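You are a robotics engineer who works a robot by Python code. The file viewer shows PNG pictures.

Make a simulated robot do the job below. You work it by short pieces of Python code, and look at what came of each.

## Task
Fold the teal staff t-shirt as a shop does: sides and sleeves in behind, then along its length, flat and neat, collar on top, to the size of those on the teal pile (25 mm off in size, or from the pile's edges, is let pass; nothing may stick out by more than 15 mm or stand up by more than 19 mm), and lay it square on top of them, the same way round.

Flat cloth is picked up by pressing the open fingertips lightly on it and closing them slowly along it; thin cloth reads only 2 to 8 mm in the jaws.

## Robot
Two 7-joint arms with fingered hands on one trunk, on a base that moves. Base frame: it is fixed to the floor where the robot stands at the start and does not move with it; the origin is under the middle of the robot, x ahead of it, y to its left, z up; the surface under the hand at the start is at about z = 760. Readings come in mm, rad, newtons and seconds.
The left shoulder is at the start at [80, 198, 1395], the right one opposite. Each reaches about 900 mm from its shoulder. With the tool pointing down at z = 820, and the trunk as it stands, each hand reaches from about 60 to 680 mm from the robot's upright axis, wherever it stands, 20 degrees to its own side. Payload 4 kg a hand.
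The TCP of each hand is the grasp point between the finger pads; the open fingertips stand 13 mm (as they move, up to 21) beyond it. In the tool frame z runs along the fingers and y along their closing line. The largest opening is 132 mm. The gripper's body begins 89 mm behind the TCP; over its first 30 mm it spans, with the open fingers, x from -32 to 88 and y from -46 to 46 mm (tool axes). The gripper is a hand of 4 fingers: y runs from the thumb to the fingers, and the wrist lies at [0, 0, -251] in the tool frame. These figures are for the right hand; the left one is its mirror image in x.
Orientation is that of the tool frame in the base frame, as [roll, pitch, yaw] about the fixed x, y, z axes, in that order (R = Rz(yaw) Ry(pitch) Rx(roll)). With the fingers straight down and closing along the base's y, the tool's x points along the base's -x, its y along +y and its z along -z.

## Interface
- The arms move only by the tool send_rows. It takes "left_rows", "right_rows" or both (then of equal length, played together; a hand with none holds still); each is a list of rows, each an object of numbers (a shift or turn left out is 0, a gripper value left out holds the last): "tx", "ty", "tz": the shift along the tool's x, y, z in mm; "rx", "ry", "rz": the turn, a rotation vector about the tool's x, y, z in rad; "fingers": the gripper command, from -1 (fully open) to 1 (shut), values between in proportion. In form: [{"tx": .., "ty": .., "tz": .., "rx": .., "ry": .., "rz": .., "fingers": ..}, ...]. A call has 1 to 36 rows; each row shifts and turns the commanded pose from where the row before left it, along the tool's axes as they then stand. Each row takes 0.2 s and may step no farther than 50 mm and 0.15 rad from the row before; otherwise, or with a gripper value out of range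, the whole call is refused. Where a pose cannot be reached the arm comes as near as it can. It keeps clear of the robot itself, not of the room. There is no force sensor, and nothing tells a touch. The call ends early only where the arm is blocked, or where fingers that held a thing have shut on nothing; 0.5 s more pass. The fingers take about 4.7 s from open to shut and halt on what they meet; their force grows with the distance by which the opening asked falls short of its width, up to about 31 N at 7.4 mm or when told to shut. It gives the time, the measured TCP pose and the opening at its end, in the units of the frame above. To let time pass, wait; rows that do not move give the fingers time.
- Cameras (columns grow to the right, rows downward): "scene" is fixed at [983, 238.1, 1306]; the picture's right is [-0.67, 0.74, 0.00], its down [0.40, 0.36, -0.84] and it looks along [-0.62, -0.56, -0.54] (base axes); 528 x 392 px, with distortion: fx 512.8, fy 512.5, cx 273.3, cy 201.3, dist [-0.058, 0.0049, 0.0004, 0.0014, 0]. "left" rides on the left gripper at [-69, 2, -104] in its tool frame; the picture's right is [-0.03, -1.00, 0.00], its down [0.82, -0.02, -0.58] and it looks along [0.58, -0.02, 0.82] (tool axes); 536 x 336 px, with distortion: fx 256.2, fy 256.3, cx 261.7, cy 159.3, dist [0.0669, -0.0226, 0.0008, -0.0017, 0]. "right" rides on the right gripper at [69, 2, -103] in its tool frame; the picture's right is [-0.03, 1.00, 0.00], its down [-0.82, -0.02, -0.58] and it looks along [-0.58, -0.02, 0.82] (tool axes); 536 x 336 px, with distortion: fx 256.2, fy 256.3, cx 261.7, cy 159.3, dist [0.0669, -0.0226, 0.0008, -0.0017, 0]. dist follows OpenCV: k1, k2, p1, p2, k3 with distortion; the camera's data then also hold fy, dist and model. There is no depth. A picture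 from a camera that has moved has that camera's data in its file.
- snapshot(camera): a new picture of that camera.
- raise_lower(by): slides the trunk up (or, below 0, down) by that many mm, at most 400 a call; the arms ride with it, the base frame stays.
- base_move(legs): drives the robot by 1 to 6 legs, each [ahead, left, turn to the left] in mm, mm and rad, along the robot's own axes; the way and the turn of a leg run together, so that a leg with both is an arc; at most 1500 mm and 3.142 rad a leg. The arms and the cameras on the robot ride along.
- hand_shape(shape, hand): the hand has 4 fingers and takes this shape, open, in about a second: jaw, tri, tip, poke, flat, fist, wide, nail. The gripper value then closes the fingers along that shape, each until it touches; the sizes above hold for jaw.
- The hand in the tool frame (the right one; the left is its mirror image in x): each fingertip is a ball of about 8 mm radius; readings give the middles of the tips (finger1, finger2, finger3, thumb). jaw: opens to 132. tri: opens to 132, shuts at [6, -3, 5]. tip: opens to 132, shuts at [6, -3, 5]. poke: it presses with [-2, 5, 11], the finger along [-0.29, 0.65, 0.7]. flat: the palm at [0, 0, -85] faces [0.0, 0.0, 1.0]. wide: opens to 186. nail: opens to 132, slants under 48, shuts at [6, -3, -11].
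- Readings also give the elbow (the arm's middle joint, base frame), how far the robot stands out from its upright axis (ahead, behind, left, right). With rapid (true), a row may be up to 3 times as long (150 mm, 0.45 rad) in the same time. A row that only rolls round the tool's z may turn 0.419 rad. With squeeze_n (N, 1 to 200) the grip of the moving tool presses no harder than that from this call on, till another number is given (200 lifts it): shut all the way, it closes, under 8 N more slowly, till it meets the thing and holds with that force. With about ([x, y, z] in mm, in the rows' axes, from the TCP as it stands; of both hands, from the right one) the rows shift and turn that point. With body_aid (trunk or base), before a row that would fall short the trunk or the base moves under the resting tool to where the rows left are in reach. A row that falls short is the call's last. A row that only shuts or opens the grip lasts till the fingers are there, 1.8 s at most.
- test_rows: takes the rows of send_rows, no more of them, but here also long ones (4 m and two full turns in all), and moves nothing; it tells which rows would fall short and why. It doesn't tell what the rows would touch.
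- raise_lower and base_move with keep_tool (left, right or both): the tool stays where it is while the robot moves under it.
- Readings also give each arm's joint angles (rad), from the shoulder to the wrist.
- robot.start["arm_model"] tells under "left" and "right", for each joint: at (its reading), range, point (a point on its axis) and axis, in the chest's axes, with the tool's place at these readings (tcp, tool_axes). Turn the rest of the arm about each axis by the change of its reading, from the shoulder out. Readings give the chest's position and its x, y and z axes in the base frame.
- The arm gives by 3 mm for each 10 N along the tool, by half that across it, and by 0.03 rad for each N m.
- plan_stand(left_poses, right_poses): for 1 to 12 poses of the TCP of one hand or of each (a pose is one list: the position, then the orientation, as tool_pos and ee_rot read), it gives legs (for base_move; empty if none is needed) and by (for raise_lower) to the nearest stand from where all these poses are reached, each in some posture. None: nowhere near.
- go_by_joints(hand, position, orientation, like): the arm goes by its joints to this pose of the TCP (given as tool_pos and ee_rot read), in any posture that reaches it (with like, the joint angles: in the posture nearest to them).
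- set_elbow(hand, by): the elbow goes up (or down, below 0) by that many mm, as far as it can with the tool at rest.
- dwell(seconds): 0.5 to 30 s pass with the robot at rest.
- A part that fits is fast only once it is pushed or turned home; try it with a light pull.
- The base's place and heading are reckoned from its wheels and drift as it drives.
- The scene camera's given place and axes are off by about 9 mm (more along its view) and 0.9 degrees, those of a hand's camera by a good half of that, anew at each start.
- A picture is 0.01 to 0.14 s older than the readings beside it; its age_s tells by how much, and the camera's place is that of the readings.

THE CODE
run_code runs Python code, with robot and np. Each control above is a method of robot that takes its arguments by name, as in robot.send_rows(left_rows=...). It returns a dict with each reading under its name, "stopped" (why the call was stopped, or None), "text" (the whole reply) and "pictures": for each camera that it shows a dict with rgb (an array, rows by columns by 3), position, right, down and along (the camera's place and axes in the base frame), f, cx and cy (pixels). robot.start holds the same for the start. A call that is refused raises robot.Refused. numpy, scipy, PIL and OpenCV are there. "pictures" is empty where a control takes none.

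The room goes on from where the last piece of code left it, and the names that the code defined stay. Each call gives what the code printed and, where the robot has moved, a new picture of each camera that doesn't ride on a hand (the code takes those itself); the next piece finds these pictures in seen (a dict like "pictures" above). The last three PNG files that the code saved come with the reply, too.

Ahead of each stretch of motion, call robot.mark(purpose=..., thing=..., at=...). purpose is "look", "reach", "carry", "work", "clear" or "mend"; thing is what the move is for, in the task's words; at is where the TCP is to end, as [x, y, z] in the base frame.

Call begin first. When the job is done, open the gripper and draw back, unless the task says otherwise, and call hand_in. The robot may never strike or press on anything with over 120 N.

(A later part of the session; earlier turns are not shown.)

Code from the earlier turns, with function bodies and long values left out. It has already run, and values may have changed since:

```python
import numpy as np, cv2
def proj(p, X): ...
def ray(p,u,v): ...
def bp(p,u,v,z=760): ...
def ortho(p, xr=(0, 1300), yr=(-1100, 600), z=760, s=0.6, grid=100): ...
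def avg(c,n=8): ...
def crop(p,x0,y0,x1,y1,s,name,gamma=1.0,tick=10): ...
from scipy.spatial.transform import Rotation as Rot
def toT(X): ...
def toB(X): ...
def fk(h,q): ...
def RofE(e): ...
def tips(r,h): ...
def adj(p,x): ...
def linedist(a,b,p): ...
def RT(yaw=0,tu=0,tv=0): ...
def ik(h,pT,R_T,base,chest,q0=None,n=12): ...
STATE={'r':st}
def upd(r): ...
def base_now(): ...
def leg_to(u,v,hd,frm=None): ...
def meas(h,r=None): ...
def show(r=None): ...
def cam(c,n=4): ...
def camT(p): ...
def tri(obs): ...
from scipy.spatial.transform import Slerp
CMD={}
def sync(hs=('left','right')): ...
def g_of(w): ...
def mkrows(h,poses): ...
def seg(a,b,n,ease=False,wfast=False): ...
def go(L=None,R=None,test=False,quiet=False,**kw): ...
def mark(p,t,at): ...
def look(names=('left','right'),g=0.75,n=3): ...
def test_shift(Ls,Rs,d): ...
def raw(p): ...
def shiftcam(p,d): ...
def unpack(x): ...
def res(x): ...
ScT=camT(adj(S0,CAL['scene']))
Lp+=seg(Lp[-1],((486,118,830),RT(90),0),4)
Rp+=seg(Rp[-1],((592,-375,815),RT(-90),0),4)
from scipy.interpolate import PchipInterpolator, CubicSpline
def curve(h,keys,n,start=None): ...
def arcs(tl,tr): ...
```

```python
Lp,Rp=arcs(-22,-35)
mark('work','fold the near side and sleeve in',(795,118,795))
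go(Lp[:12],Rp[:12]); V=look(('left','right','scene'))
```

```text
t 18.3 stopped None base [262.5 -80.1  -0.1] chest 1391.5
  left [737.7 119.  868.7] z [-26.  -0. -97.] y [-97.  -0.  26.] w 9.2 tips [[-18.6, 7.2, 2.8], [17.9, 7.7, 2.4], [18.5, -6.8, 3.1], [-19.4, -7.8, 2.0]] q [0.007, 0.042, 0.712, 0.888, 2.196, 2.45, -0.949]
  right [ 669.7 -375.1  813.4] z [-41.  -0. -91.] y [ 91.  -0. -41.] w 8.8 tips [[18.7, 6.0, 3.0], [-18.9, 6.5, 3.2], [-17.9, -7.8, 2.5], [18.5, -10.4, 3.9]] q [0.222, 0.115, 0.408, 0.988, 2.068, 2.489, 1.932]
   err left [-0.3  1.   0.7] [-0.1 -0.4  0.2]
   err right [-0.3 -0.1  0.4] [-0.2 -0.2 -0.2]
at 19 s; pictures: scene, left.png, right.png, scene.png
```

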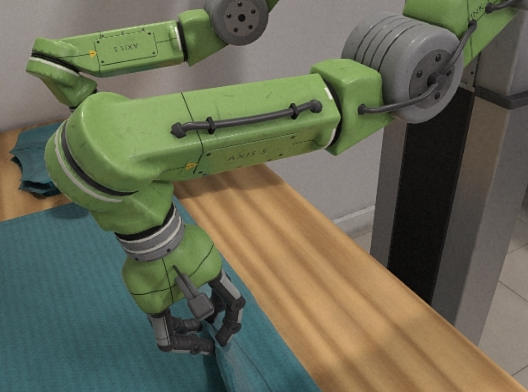

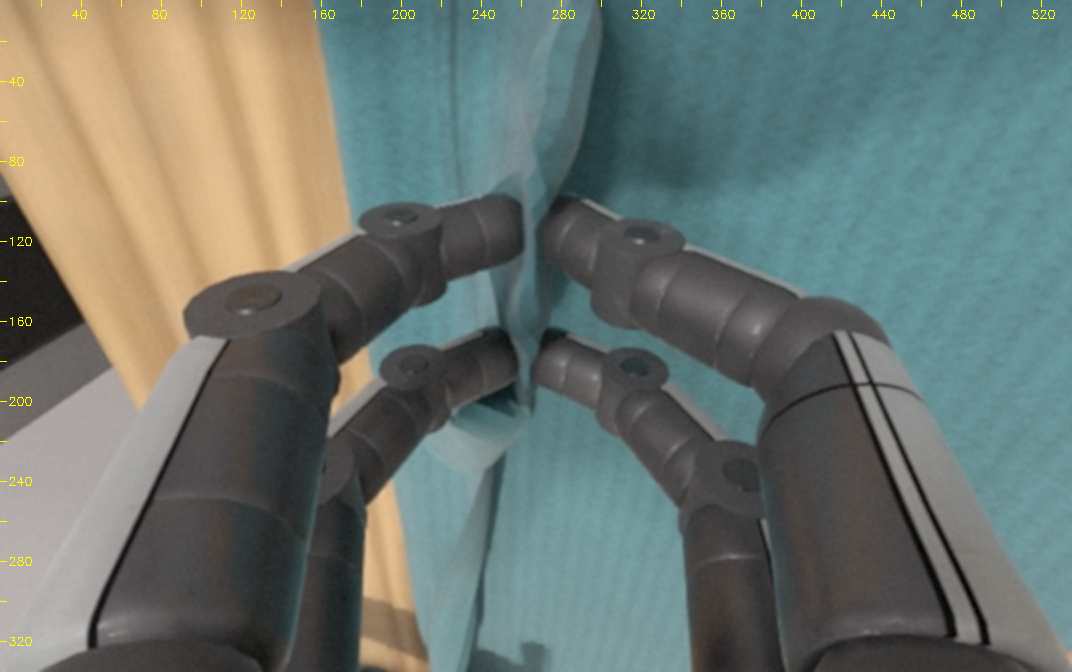

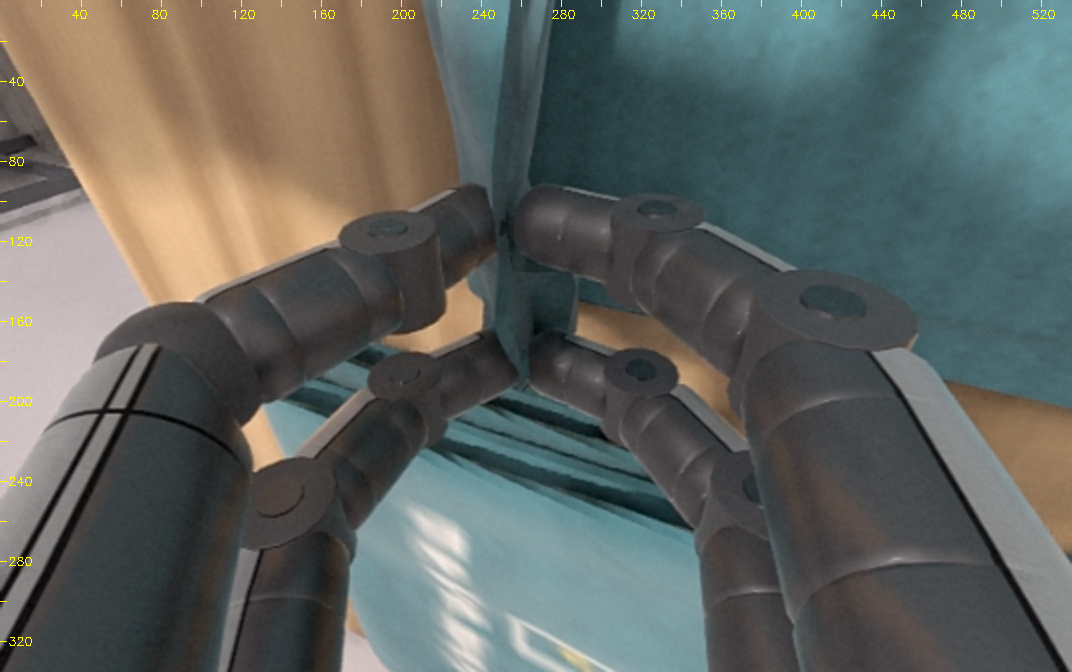

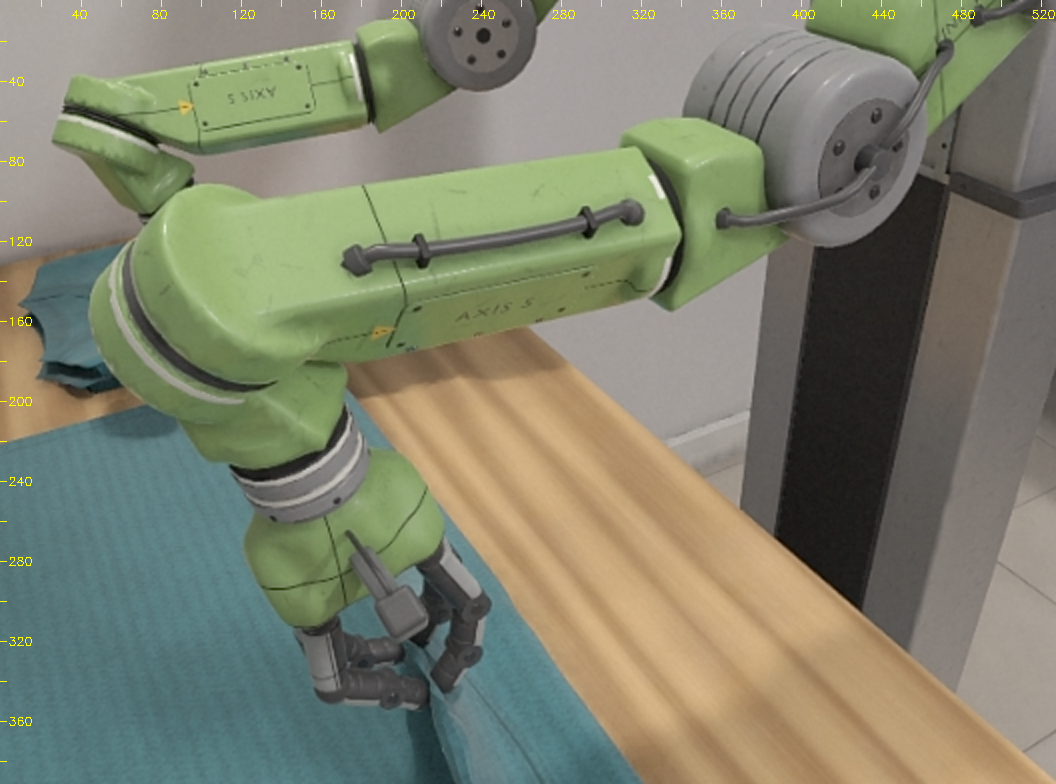

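```python
def toolpt(h,p,u,v,xp):
    P0,Rm=meas(h); o=Rm.T@(p['position']-P0); d=Rm.T@ray(p,u,v); return o+d*(xp-o[0])/d[0]
for uv in [(327,104),(416,150),(194,114)]: print(toolpt('right',V['right'],*uv,27))
for uv in [(160,1),(173,100),(186,180),(213,325)]: print('fold',bp(V['left'],*uv,767))
for uv in [(171,195),(230,280),(321,391)]: print('foldS',bp(ScT,*uv,767))
print(bp(V['right'],213,1,767),bp(V['right'],228,90,767))
```

```text
[ 27.   25.3 -13.5]
[ 27.   41.4 -43.5]
[ 27.  -20.5 -19.5]
fold [631.  167.4 767. ]
fold [625.5  89.7 767. ]
fold [622.8  -8.2 767. ]
fold [ 625.9 -371.2  767. ]
foldS [ 631.  -323.9  767. ]
foldS [638.1 -46.  767. ]
foldS [630.2 190.1 767. ]
[ 624.1 -322.3  767. ] [ 627.2 -369.3  767. ]
at 19 s; pictures: none, as the robot has not moved
```

```python
Lp=curve('left',[(.5,(775,118,835),RT(90,-19),0),(1,(800,118,792),RT(90,-22),0)],6)
Rp=curve('right',[(.5,(686,-375,804),RT(-90,-32),0),(1,(698,-375,792),RT(-90,-40),0)],6)
go(Lp,Rp); V=look(('left','right','scene'))
```

```text
t 20.7 stopped None base [262.5 -80.1  -0.1] chest 1393.1
  left [796.8 118.7 802.1] z [-36.  -0. -93.] y [-93.  -0.  36.] w 9.2 tips [[-18.6, 7.2, 2.8], [17.9, 7.7, 2.4], [18.5, -6.8, 3.1], [-19.4, -7.8, 2.0]] q [0.005, 0.88, -0.035, 0.283, 2.578, 1.805, -0.567]
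  right [ 695.7 -375.   795.5] z [-61.   0. -80.] y [ 80.  -0. -61.] w 9.2 tips [[18.1, 4.8, 2.9], [-17.9, 7.1, 1.6], [-17.9, -7.8, 2.5], [18.5, -10.4, 3.9]] q [0.19, 0.78, -0.024, 0.309, 2.306, 2.107, 2.257]
   err left [-3.2  0.7 10.1] [-0.1 -0.8  0.2]
   err right [-2.3  0.   3.5] [-0.1 -2.7 -0.2]
at 21 s; pictures: scene, left.png, right.png, scene.png
```

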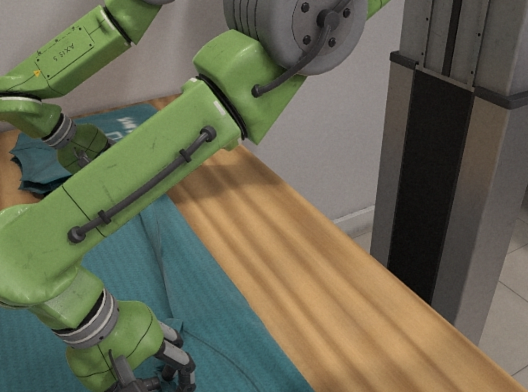

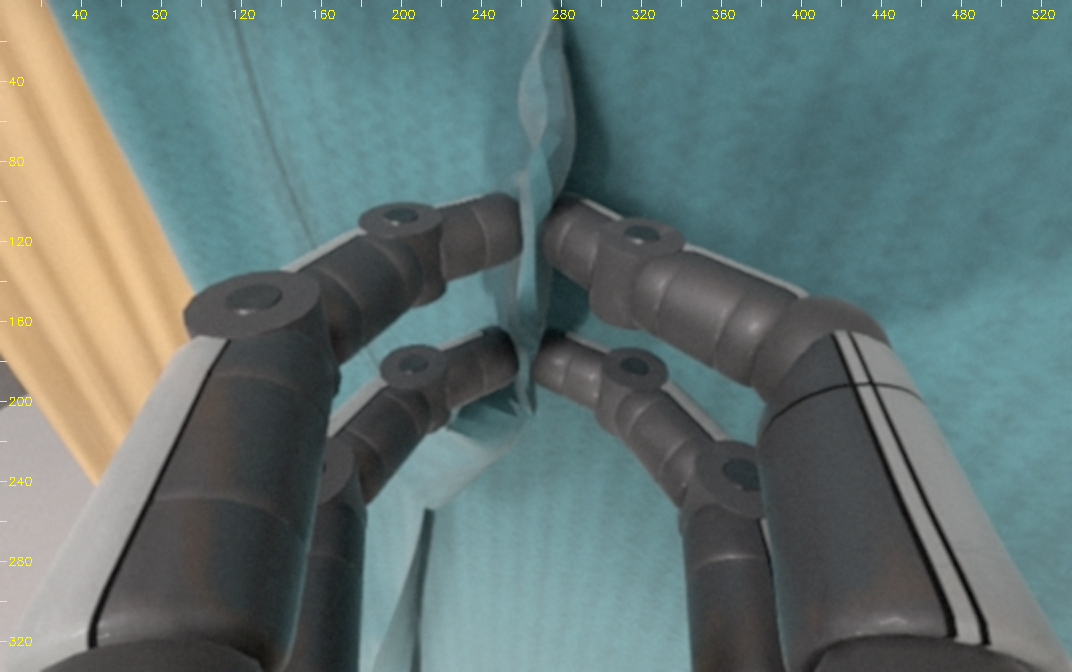

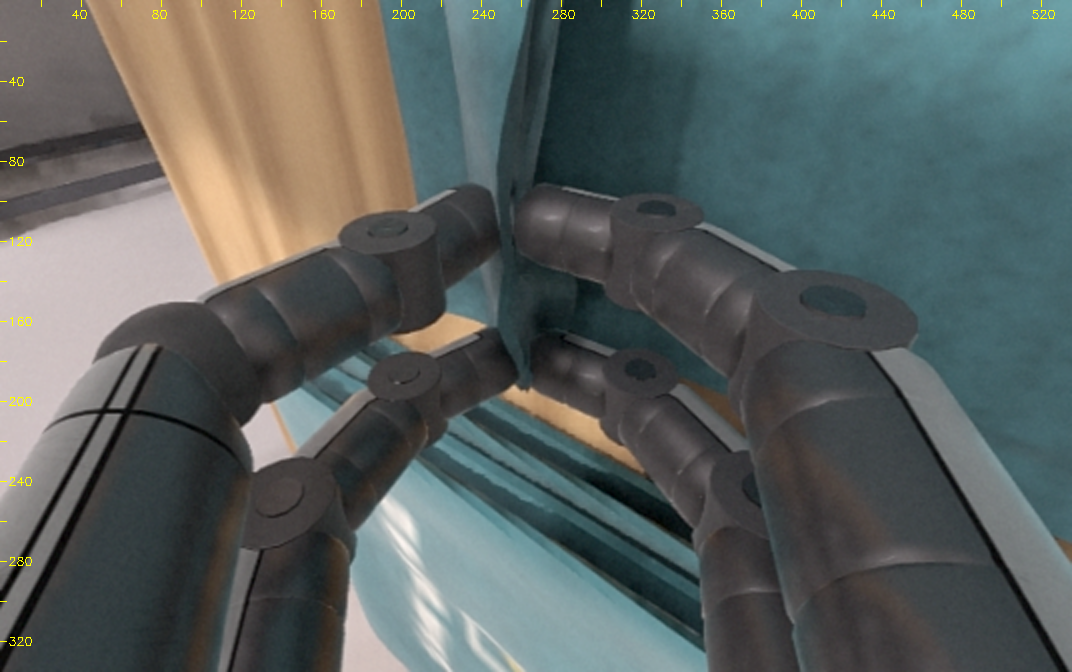

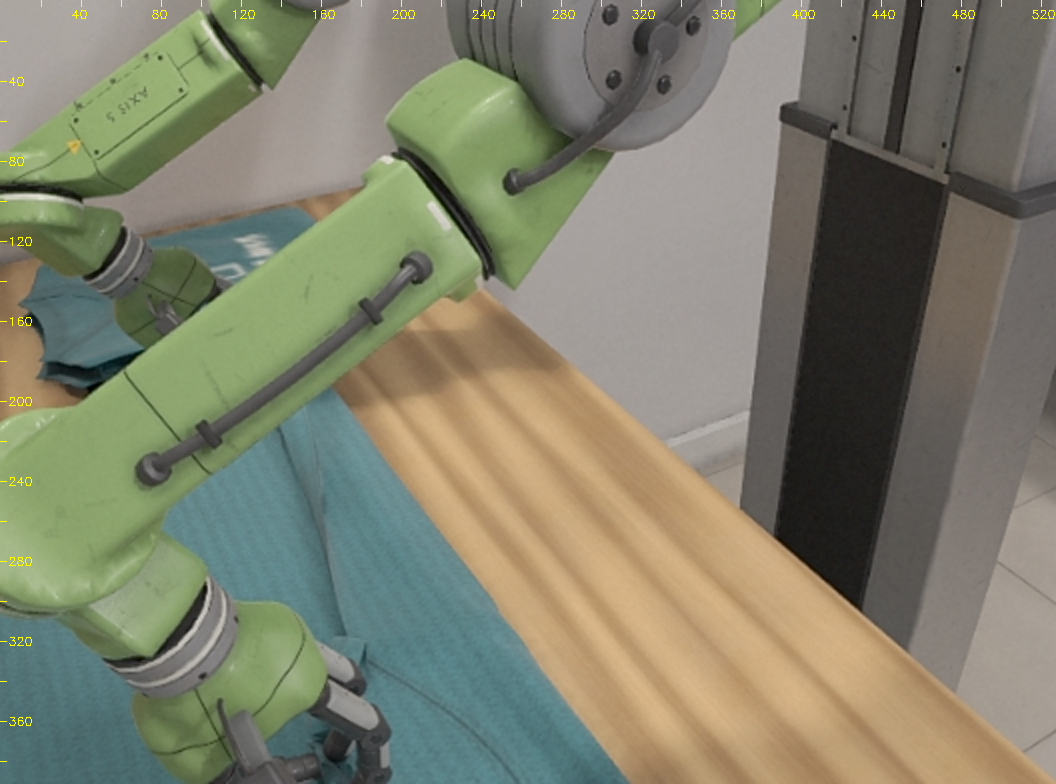

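```python
for uv in [(33,1),(66,75),(97,147)]: print('foldL',bp(V['left'],*uv,767))
for uv in [(168,196),(200,244),(240,291),(275,342),(313,391)]: print('foldS',bp(ScT,*uv,767))
print('foldR',bp(V['right'],188,1,767),bp(V['right'],206,95,767))
print('body hem',bp(V['right'],350,189,763),bp(V['right'],535,266,763))
print('pitS',bp(ScT,182,324,772),'pitL',bp(V['left'],214,254,772),tri([(ScT,(181,320)),(V['left'],(214,254))]))
```

```text
foldL [627.1 166.5 767. ]
foldL [628.2 120.4 767. ]
foldL [628.5  57.3 767. ]
foldS [ 637.3 -323.4  767. ]
foldS [ 642.7 -152.5  767. ]
foldS [635.8 -16.5 767. ]
foldS [639.9  95.2 767. ]
foldS [638.6 185.2 767. ]
foldR [ 629.6 -322.2  767. ] [ 631.4 -373.2  767. ]
body hem [ 732.4 -404.9  763. ] [ 804.1 -405.7  763. ]
pitS [737.1   7.3 772. ] pitL [740.1 -33.5 772. ] (array([748.3,  10.9, 791.8]), [10.1, 10.1])
at 21 s; pictures: none, as the robot has not moved
```

```python
def onu(p,u,v,uu): d=ray(p,u,v); return p['position']+d*(uu-p['position'][0])/d[0]
for uu in (150,170,190,210): print(uu,onu(ScT,388,262,uu),onu(ScT,433,300,uu),onu(ScT,392,55,uu),onu(ScT,510,100,uu))
def testb(Ls,Rs,u,v,ch):
    b=base_now(); print((u,v,ch),end=' '); test_shift(Ls,Rs,(u-b[0],v-b[1],ch-STATE['r']['chest position'][2]))
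Ls=[((812,118,790),RT(90,-22),0),((870,118,795),RT(90,-22),30),((1000,118,830),RT(90),56),((1104,118,775),RT(90),56),((1080,118,830),RT(90),0),((924,118,905),RT(90,10),0),((830,118,868),RT(90,20),0),((760,118,792),RT(90,35),0),((700,118,792),RT(90,35),0)]
Rs=[((710,-375,792),RT(-90,-38),0),((770,-375,795),RT(-90,-38),30),((900,-375,830),RT(-90),56),((991,-375,775),RT(-90),56),((970,-375,815),RT(-90),0),((924,-375,824),RT(-90,10),0),((895,-375,813),RT(-90,25),0),((870,-375,792),RT(-90,35),0),((810,-375,792),RT(-90,35),0)]
for u,ch in [(420,1300),(420,1200),(420,1150),(440,1250),(440,1200),(440,1150),(460,1250)]: testb(Ls,Rs,u,-80,ch)
```

```text
150 [ 150.  -202.7  483.5] [150.  -48.4 483.9] [ 150.  -275.2  977.5] [150.   14.5 981.4]
170 [ 170.  -183.1  506.1] [170.  -33.2 506.4] [ 170.  -253.6  986.3] [170.   28.  990.2]
190 [ 190.  -163.6  528.7] [190.  -17.9 529. ] [ 190.  -232.   995.2] [190.   41.5 998.9]
210 [ 210.  -144.   551.2] [210.   -2.6 551.6] [ 210.  -210.4 1004.1] [ 210.    55.1 1007.7]
(420, -80, 1300) [157.5   0.1 -93.1] ['right hand would fall short: row 8, 9 (row 8: joint 5 at its end (1 is at the shoulder); short by 19.0 mm and 0.105 rad; the last pose is in reach with the trunk moved by -150.0 mm; with body_aid the robot looks for a place from which the rows are in reach)']
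(420, -80, 1200) [ 157.5    0.1 -193.1] ['left hand would fall short: row 1, 9 (row 1: joint 3, 6 at its end (1 is at the shoulder); short by 14.0 mm and 0.0 rad; no clear posture reaches the last pose from here; it does with the base 0.0 mm ahead and 100.0 to the left; it does with the tool turned by [-0.192, -0.14, -0.105] rad about the base axes; with body_aid the ro', 'right hand would fall short: row 1, 2, 3, 9 (row 1: joint 3, 6 at its end (1 is at the shoulder); short by 58.0 mm and 0.0 rad; the last pose is in reach with the trunk moved by -50.0 mm; with body_aid the robot looks for a place from which the rows are in reach)']
(420, -80, 1150) [ 157.5    0.1 -243.1] ['left hand would fall short: row 1, 2, 3, 6, 7, 9 (row 1: joint 3, 6 at its end (1 is at the shoulder); short by 58.0 mm and 0.0 rad; no clear posture reaches the last pose from here; it does with the base 0.0 mm ahead and 100.0 to the left; it does with the tool turned by [0.07, 0.244, 0.0] rad about the base axes; with body_aid', 'right hand would fall short: row 1, 2, 3 (row 1: joint 3, 6 at its end (1 is at the shoulder); short by 102.0 mm and 0.017 rad; another posture of the arm reaches the last pose; with body_aid the robot looks for a place from which the rows are in reach)']
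(440, -80, 1250) [ 177.5    0.1 -143.1] ["right hand would fall short: row 1, 2, 8, 9 (row 1: the arm would meet the robot's body; short by 14.0 mm and 0.0 rad; the last pose is in reach with the trunk moved by -150.0 mm; with body_aid the robot looks for a place from which the rows are in reach)"]
(440, -80, 1200) [ 177.5    0.1 -193.1] ['left hand would fall short: row 1, 2, 9 (row 1: joint 3, 6 at its end (1 is at the shoulder); short by 23.0 mm and 0.0 rad; no clear posture reaches the last pose from here; it does with the base 0.0 mm ahead and 100.0 to the left; it does with the tool turned by [-0.192, -0.14, -0.105] rad about the base axes; with body_aid the', 'right hand would fall short: row 1, 2, 3, 9 (row 1: joint 3, 6 at its end (1 is at the shoulder); short by 66.0 mm and 0.0 rad; the last pose is in reach with the trunk moved by -100.0 mm; with body_aid the robot looks for a place from which the rows are in reach)']
(440, -80, 1150) [ 177.5    0.1 -243.1] ['left hand would fall short: row 1, 2, 3, 6, 7, 9 (row 1: joint 3, 6 at its end (1 is at the shoulder); short by 68.0 mm and 0.0 rad; no clear posture reaches the last pose from here; it does with the base 0.0 mm ahead and 100.0 to the left; it does with the tool turned by [0.157, 0.506, 0.0] rad about the base axes; with body_ai', 'right hand would fall short: row 1, 2, 3, 4, 9 (row 1: joint 3, 6 at its end (1 is at the shoulder); short by 112.0 mm and 0.017 rad; the last pose is in reach with the trunk moved by -50.0 mm; with body_aid the robot looks for a place from which the rows are in reach)']
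(460, -80, 1250) [ 197.5    0.1 -143.1] ['left hand would fall short: row 9 (row 9: joint 2, 4, 5 at its end (1 is at the shoulder); short by 6.0 mm and 0.0 rad; the last pose is in reach with the trunk moved by -600.0 mm; with body_aid the robot looks for a place from which the rows are in reach)', "right hand would fall short: row 1, 2, 8, 9 (row 1: the arm would meet the robot's body; short by 31.0 mm and 0.0 rad; the last pose is in reach with the trunk moved by -200.0 mm; with body_aid the robot looks for a place from which the rows are in reach)"]
at 21 s; pictures: scene
```

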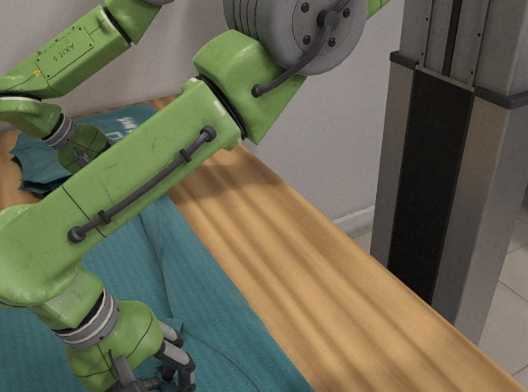

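```python
mark('work','fold the near side and sleeve in',(812,118,790))
upd(robot.base_move(legs=[leg_to(420,-80,0)],keep_tool='both')); show(); sync()
Lp=seg(CMD['left'],((813,118,790),RT(90,-35),0),3); Rp=seg(CMD['right'],((710,-375,791),RT(-90,-40),0),3)
t=go(Lp,Rp,test=True)
if 'every row' in t['text']:
    go(Lp,Rp); V=look(('left','right','scene'))
```

```text
t 24.8 stopped None base [426.9 -81.1  -0.1] chest 1396.7
  left [796.4 118.8 803.4] z [-36.  -0. -93.] y [-93.  -0.  36.] w 9.2 tips [[-18.6, 7.2, 2.8], [17.9, 7.7, 2.4], [18.5, -6.8, 3.1], [-19.4, -7.8, 2.0]] q [0.007, -0.271, 0.934, 0.742, 2.358, 2.213, -0.789]
  right [ 695.9 -375.2  796.7] z [-60.  -0. -80.] y [ 80.  -0. -60.] w 9.2 tips [[17.5, 5.3, 1.9], [-17.9, 7.1, 1.6], [-18.5, -7.6, 4.3], [18.5, -10.4, 3.9]] q [0.276, -0.316, 0.93, 0.663, 2.025, 2.443, 1.923]
every row is in reach
left fingertips at the last pose, as now bent (base frame): [[809.0, -109.0, 792.0], [797.0, -143.0, 793.0], [809.0, -147.0, 784.0], [821.0, -112.0, 783.0]]
right fingertips at the last pose, as now bent (base frame): [[574.0, -552.0, 787.0], [564.0, -587.0, 785.0], [552.0, -583.0, 794.0], [562.0, -547.0, 795.0]]
t 26.1 stopped None base [426.8 -81.1  -0.1] chest 1396.8
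  left [812.5 118.2 790. ] z [-57.  -0. -82.] y [-82.   0.  57.] w 9.2 tips [[-18.6, 7.2, 2.8], [18.4, 8.6, 2.3], [18.5, -6.8, 3.1], [-19.4, -7.8, 2.0]] q [0.002, 0.202, 0.618, 0.368, 2.327, 2.257, -0.819]
  right [ 710.  -375.1  790.9] z [-64.   0. -77.] y [ 77.  -0. -64.] w 9.2 tips [[17.5, 5.3, 1.9], [-17.9, 6.1, 1.9], [-18.5, -7.6, 4.3], [18.0, -9.9, 4.2]] q [0.26, -0.175, 0.834, 0.567, 2.025, 2.447, 1.941]
   err left [-0.5  0.2  0. ] [-0.1 -0.1 -0.1]
   err right [-0.  -0.1 -0.1] [-0.  -0.1 -0.1]
at 26 s; pictures: scene, left.png, right.png, scene.png
```

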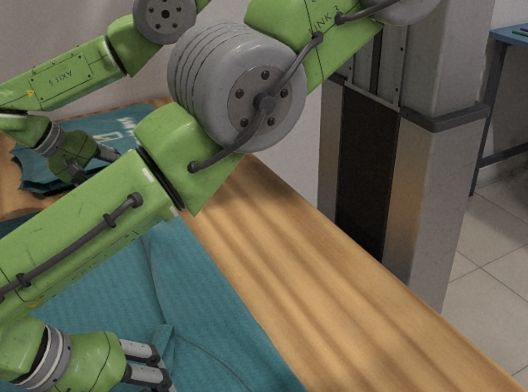

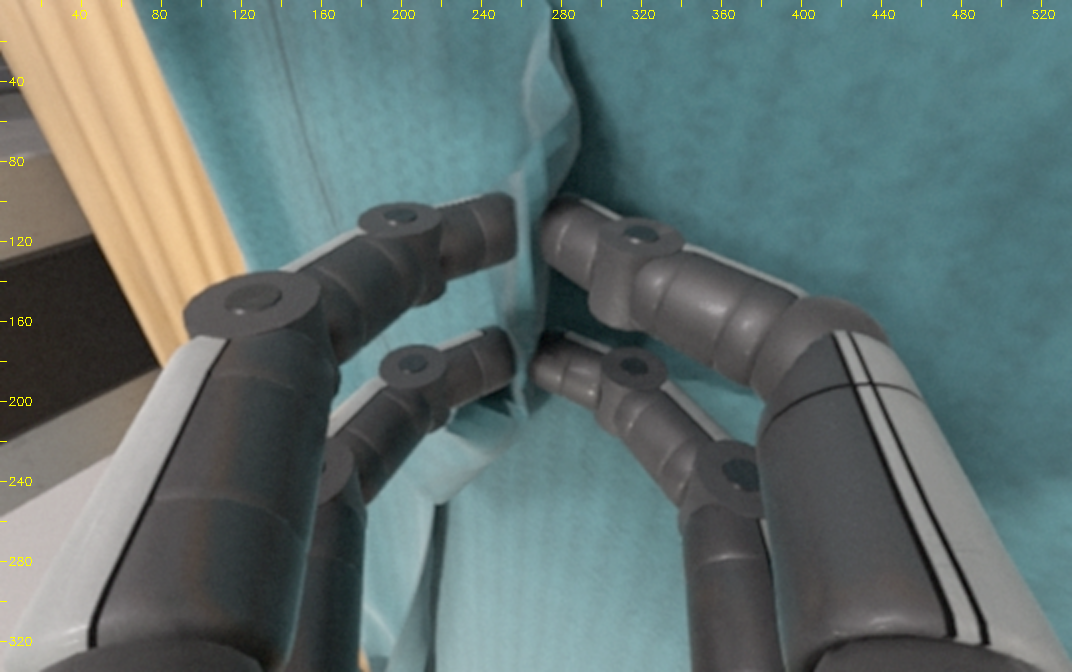

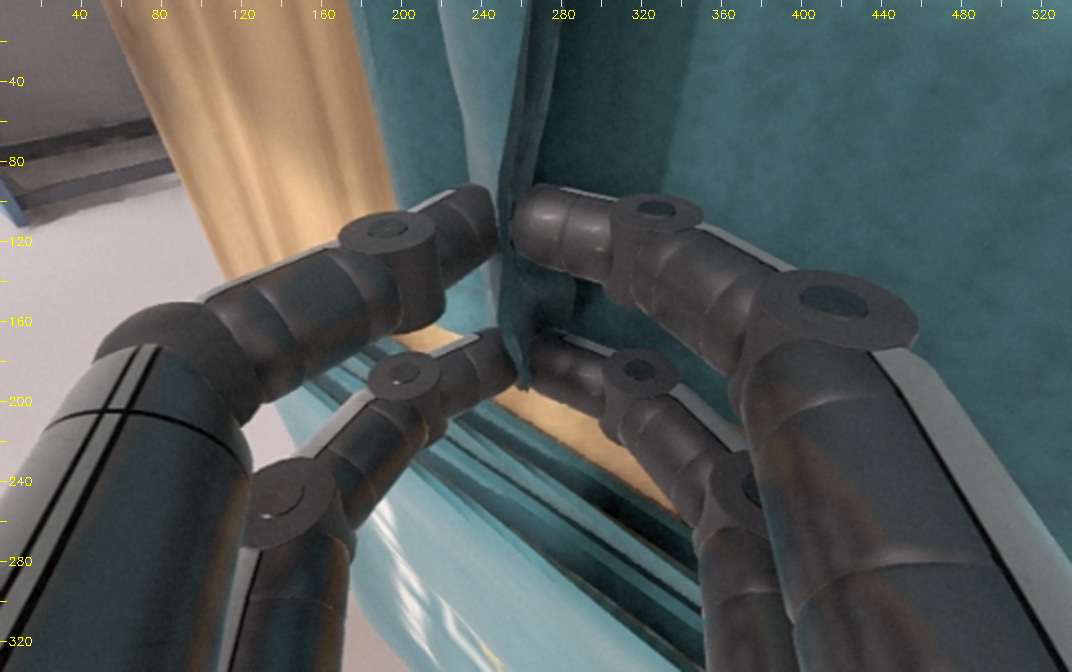

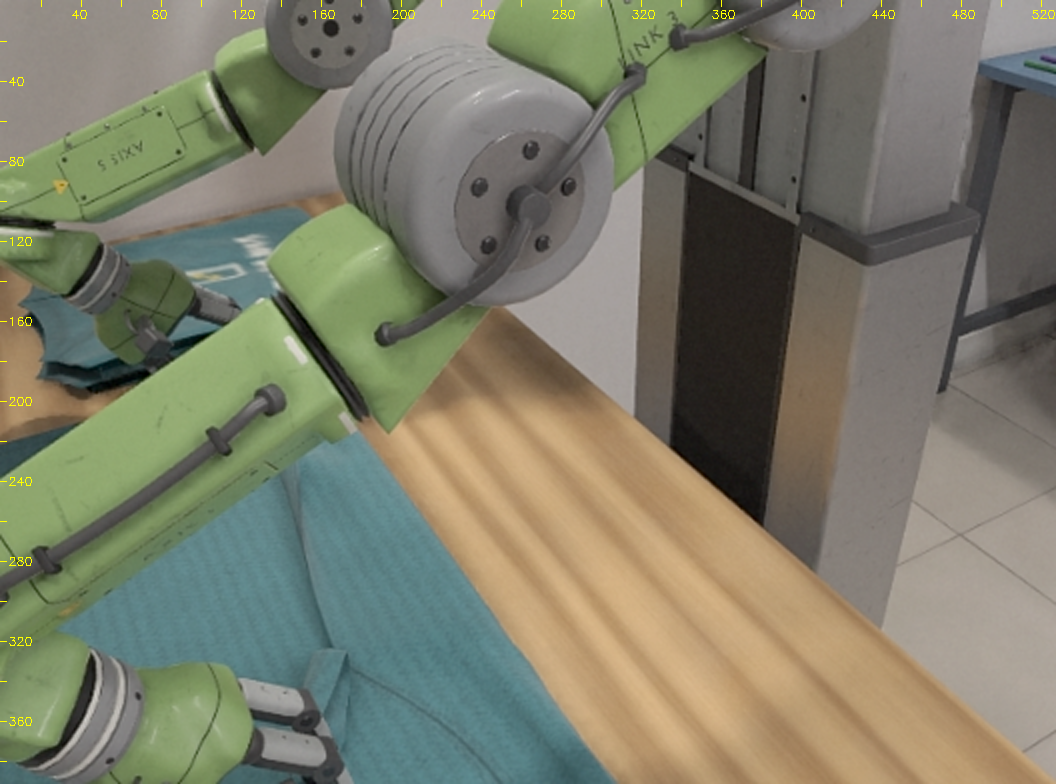

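```python
print('foldL',bp(V['left'],66,1,767),bp(V['left'],122,130,767),'foldR',bp(V['right'],174,1,767),bp(V['right'],196,100,767))
mark('clear','near flap of the teal t-shirt',(820,118,795))
Lp=seg(CMD['left'],((818,118,795),RT(90,-35),26),5); Rp=seg(CMD['right'],((715,-375,796),RT(-90,-40),26),5)
go(Lp,Rp); V=look(('left','right','scene'))
```

```text
foldL [612.2 163.7 767. ] [629.   58.1 767. ] foldR [ 629.8 -322.3  767. ] [ 632.6 -378.8  767. ]
t 28.6 stopped None base [426.8 -81.1  -0.1] chest 1396.7
  left [816.7 117.9 795.3] z [-57.  -0. -82.] y [-82.   0.  57.] w 26.9 tips [[-18.5, 21.4, 4.5], [17.9, 20.9, 4.5], [18.0, -20.9, 4.4], [-18.0, -20.7, 5.0]] q [0.002, 0.209, 0.628, 0.361, 2.318, 2.271, -0.827]
  right [ 713.3 -374.6  796. ] z [-64.   0. -77.] y [ 77.  -0. -64.] w 24.1 tips [[17.5, 21.0, 5.0], [-18.2, 21.4, 6.0], [-18.4, -21.0, 5.3], [18.6, -20.8, 6.1]] q [0.257, -0.175, 0.853, 0.56, 2.011, 2.468, 1.927]
   err left [-1.3 -0.1  0.3] [-0.1 -0.1 -0.1]
   err right [-1.7  0.4  0. ] [-0.  -0.  -0.1]
at 29 s; pictures: scene, left.png, right.png, scene.png
```

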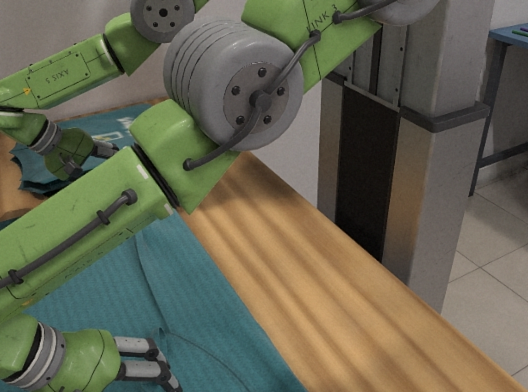

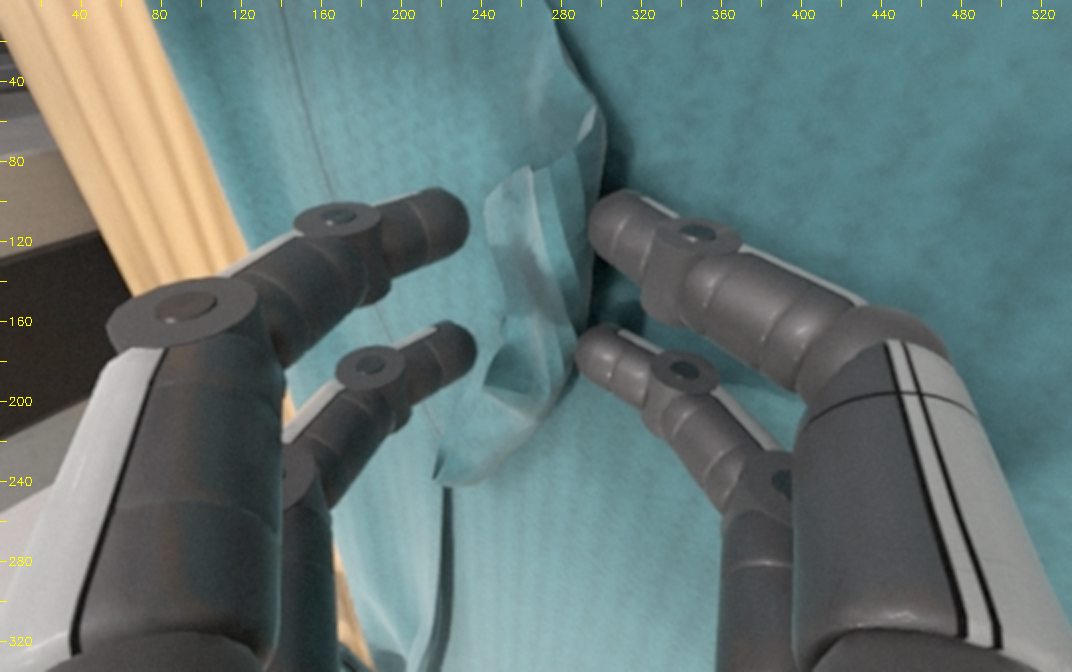

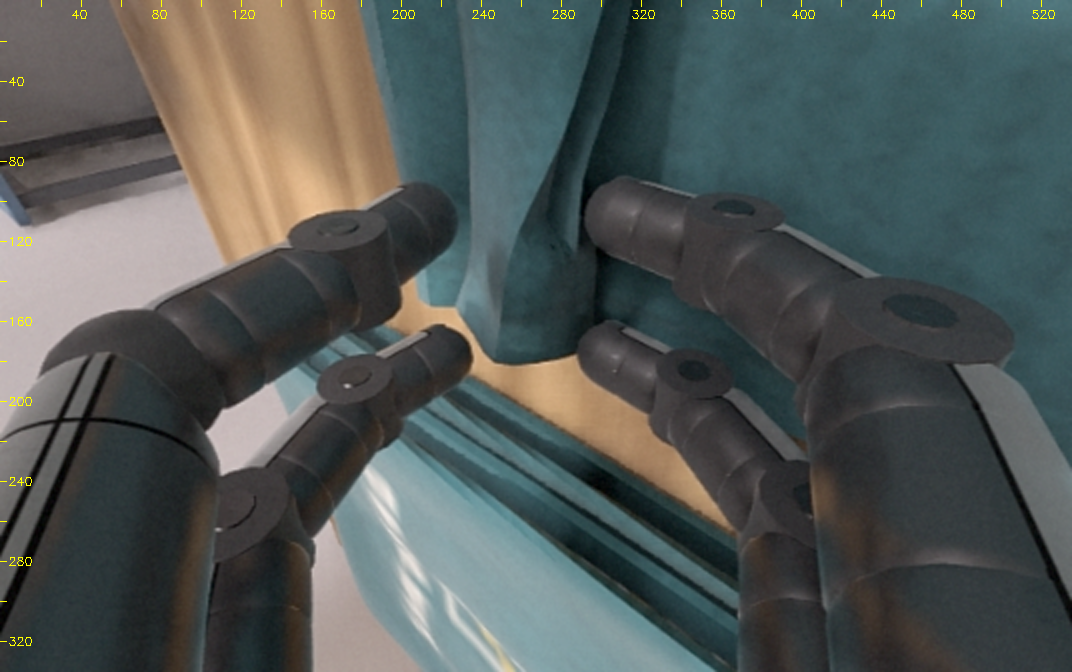

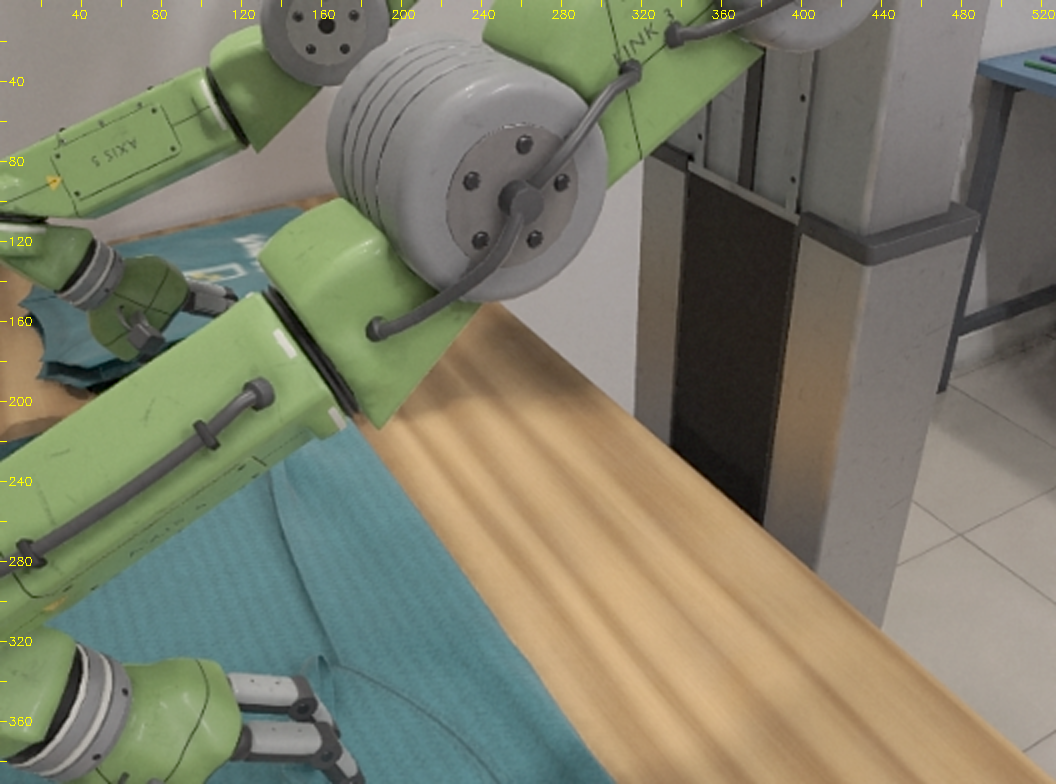

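```python
Lp=curve('left',[(.4,(850,118,790),RT(90,-18),30),(.7,(890,118,790),RT(90,-5),34),(1,(950,118,850),RT(90,0),44)],10)
Rp=curve('right',[(.4,(745,-375,790),RT(-90,-20),30),(.7,(785,-375,790),RT(-90,-5),34),(1,(860,-375,850),RT(-90,0),44)],10)
t=go(Lp,Rp,test=True)
if 'every row' in t['text']:
    mark('clear','near flap of the teal t-shirt',(950,118,850))
    go(Lp,Rp); V=look(('left','right','scene'))
```

```text
every row is in reach
left fingertips at the last pose, as now bent (base frame): [[926.0, -146.0, 846.0], [916.0, -180.0, 846.0], [956.0, -193.0, 846.0], [967.0, -157.0, 846.0]]
right fingertips at the last pose, as now bent (base frame): [[734.0, -602.0, 846.0], [724.0, -637.0, 845.0], [683.0, -624.0, 846.0], [694.0, -590.0, 845.0]]
t 31.7 stopped None base [426.8 -81.1  -0.1] chest 1396.7
  left [949.3 118.1 850.7] z [   0.    0. -100.] y [-100.    0.   -0.] w 43.9 tips [[-18.7, 29.6, 5.0], [18.0, 29.8, 6.8], [17.8, -29.9, 5.2], [-18.8, -29.6, 4.6]] q [0.0, -0.031, 0.794, 0.833, 2.508, 1.939, -0.635]
  right [ 859.3 -374.2  850.5] z [  -0.    0. -100.] y [100.  -0.  -0.] w 41.1 tips [[18.0, 30.0, 6.1], [-17.5, 28.2, 4.4], [-17.8, -30.8, 6.3], [17.6, -28.8, 6.0]] q [0.265, -0.335, 0.846, 1.157, 2.452, 2.051, 2.189]
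   err left [-0.7  0.1  0.7] [ 0.2 -0.1 -0.2]
   err right [-0.7  0.8  0.5] [ 0.   0.1 -0.1]
at 32 s; pictures: scene, left.png, right.png, scene.png
```

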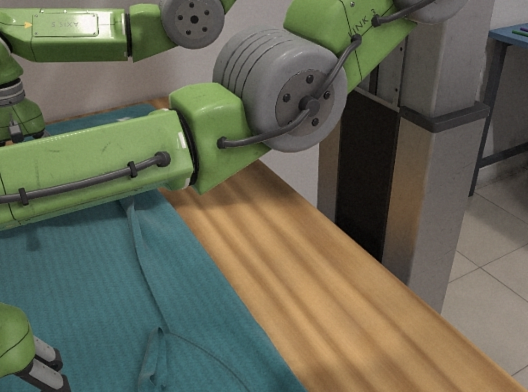

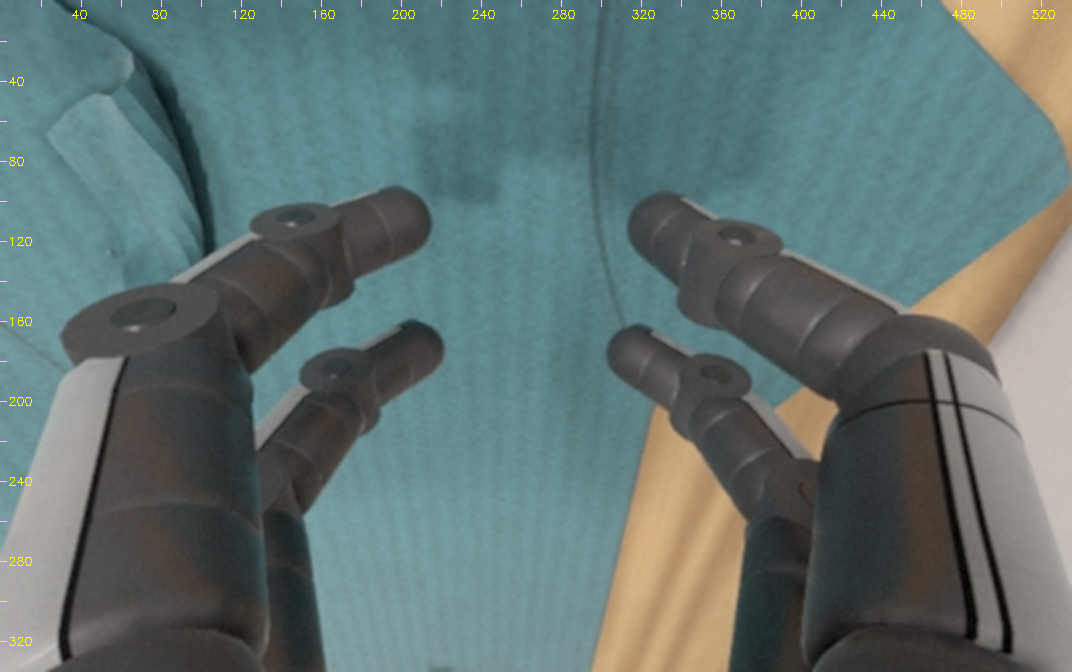

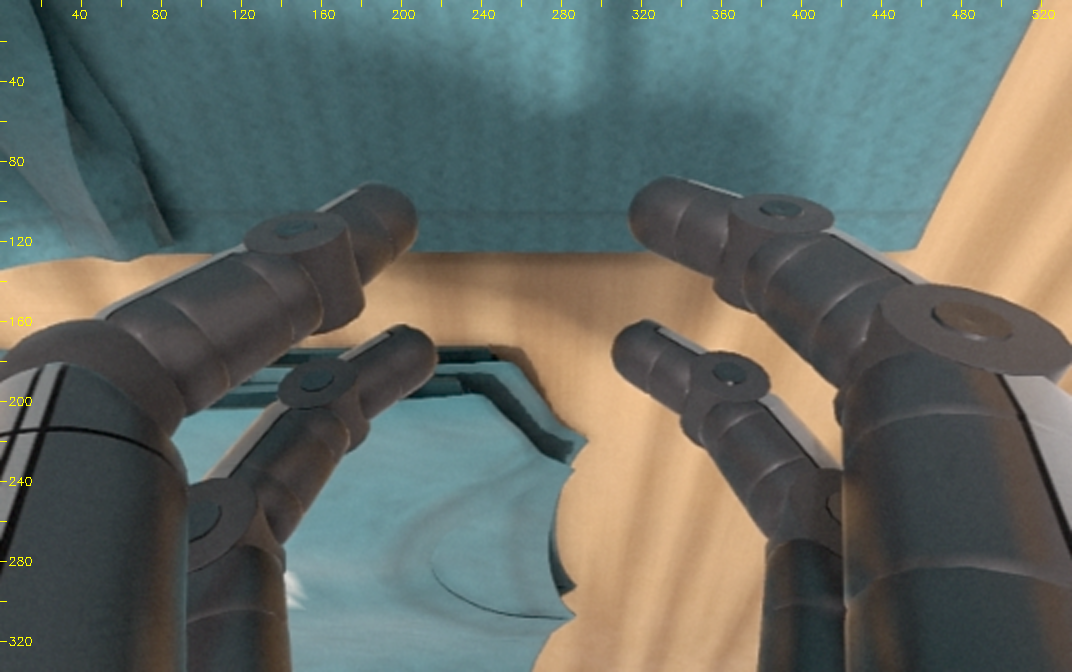

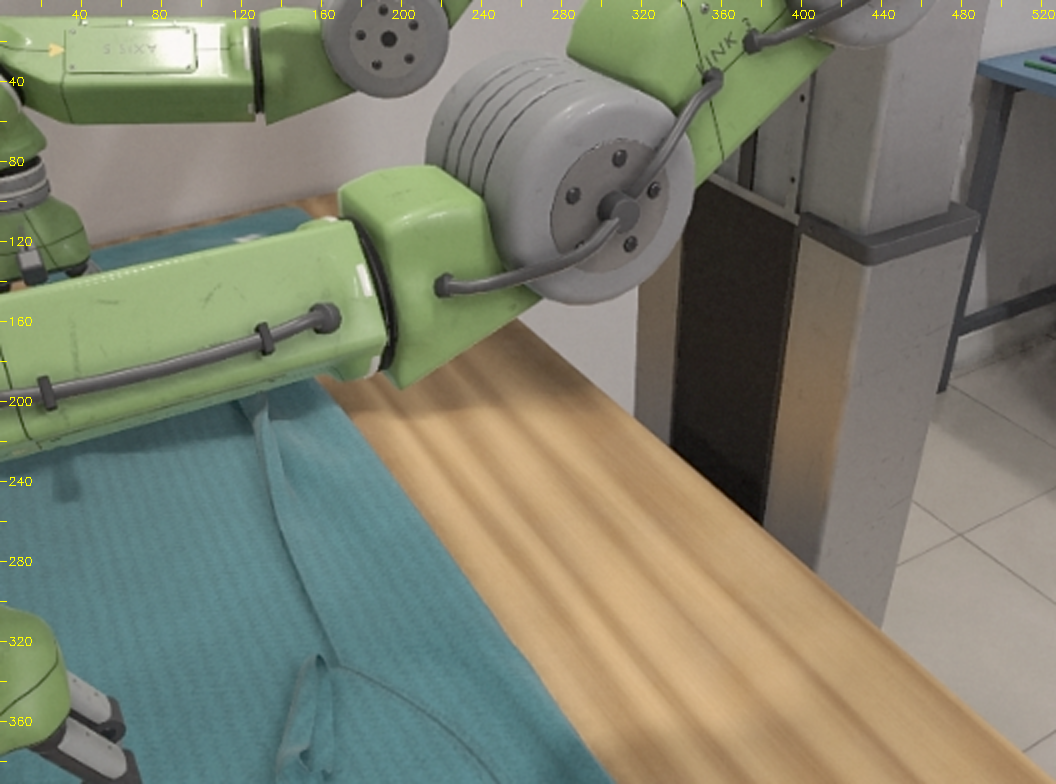

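```python
Sa=avg('scene',8); La=avg('left',8); Ra=avg('right',8)
crop(Sa,90,185,230,392,5,'a.png',0.6)
crop(La,0,0,160,160,6,'b.png',0.8); crop(Ra,0,0,160,160,6,'c.png',0.6)
l=V['left']; r_=V['right']
print('fartip',bp(l,534,85,762),bp(l,525,62,763),bp(l,470,1,763),'cuff',bp(l,455,151,763),'side',bp(l,326,203,763),bp(l,294,335,763),'edge',bp(l,496,172,761),bp(l,535,110,761))
print('farhem',bp(r_,457,123.5,763),bp(r_,519,1,763),bp(r_,250,126,763))
for uv in [(160,190),(190,230),(225,280),(262,335),(306,391)]: print('foldS',bp(ScT,*uv,767))
```

```text
fartip [1147.4  121.4  762. ] [1130.3  137.8  763. ] [1075.4  173.4  763. ] cuff [1116.1   63.9  763. ] side [1015.9   -1.5  763. ] [1009.5 -302.9  763. ] edge [1164.1   40.5  761. ] [1161.3  101.5  761. ]
farhem [1013.2 -411.1  763. ] [1015.5 -329.3  763. ] [ 849.3 -408.9  763. ]
foldS [ 643.4 -352.5  767. ]
foldS [ 642.3 -198.2  767. ]
foldS [644.8 -49.9 767. ]
foldS [649.   75.7 767. ]
foldS [645.9 180.9 767. ]
at 32 s; pictures: a.png, b.png, c.png
```

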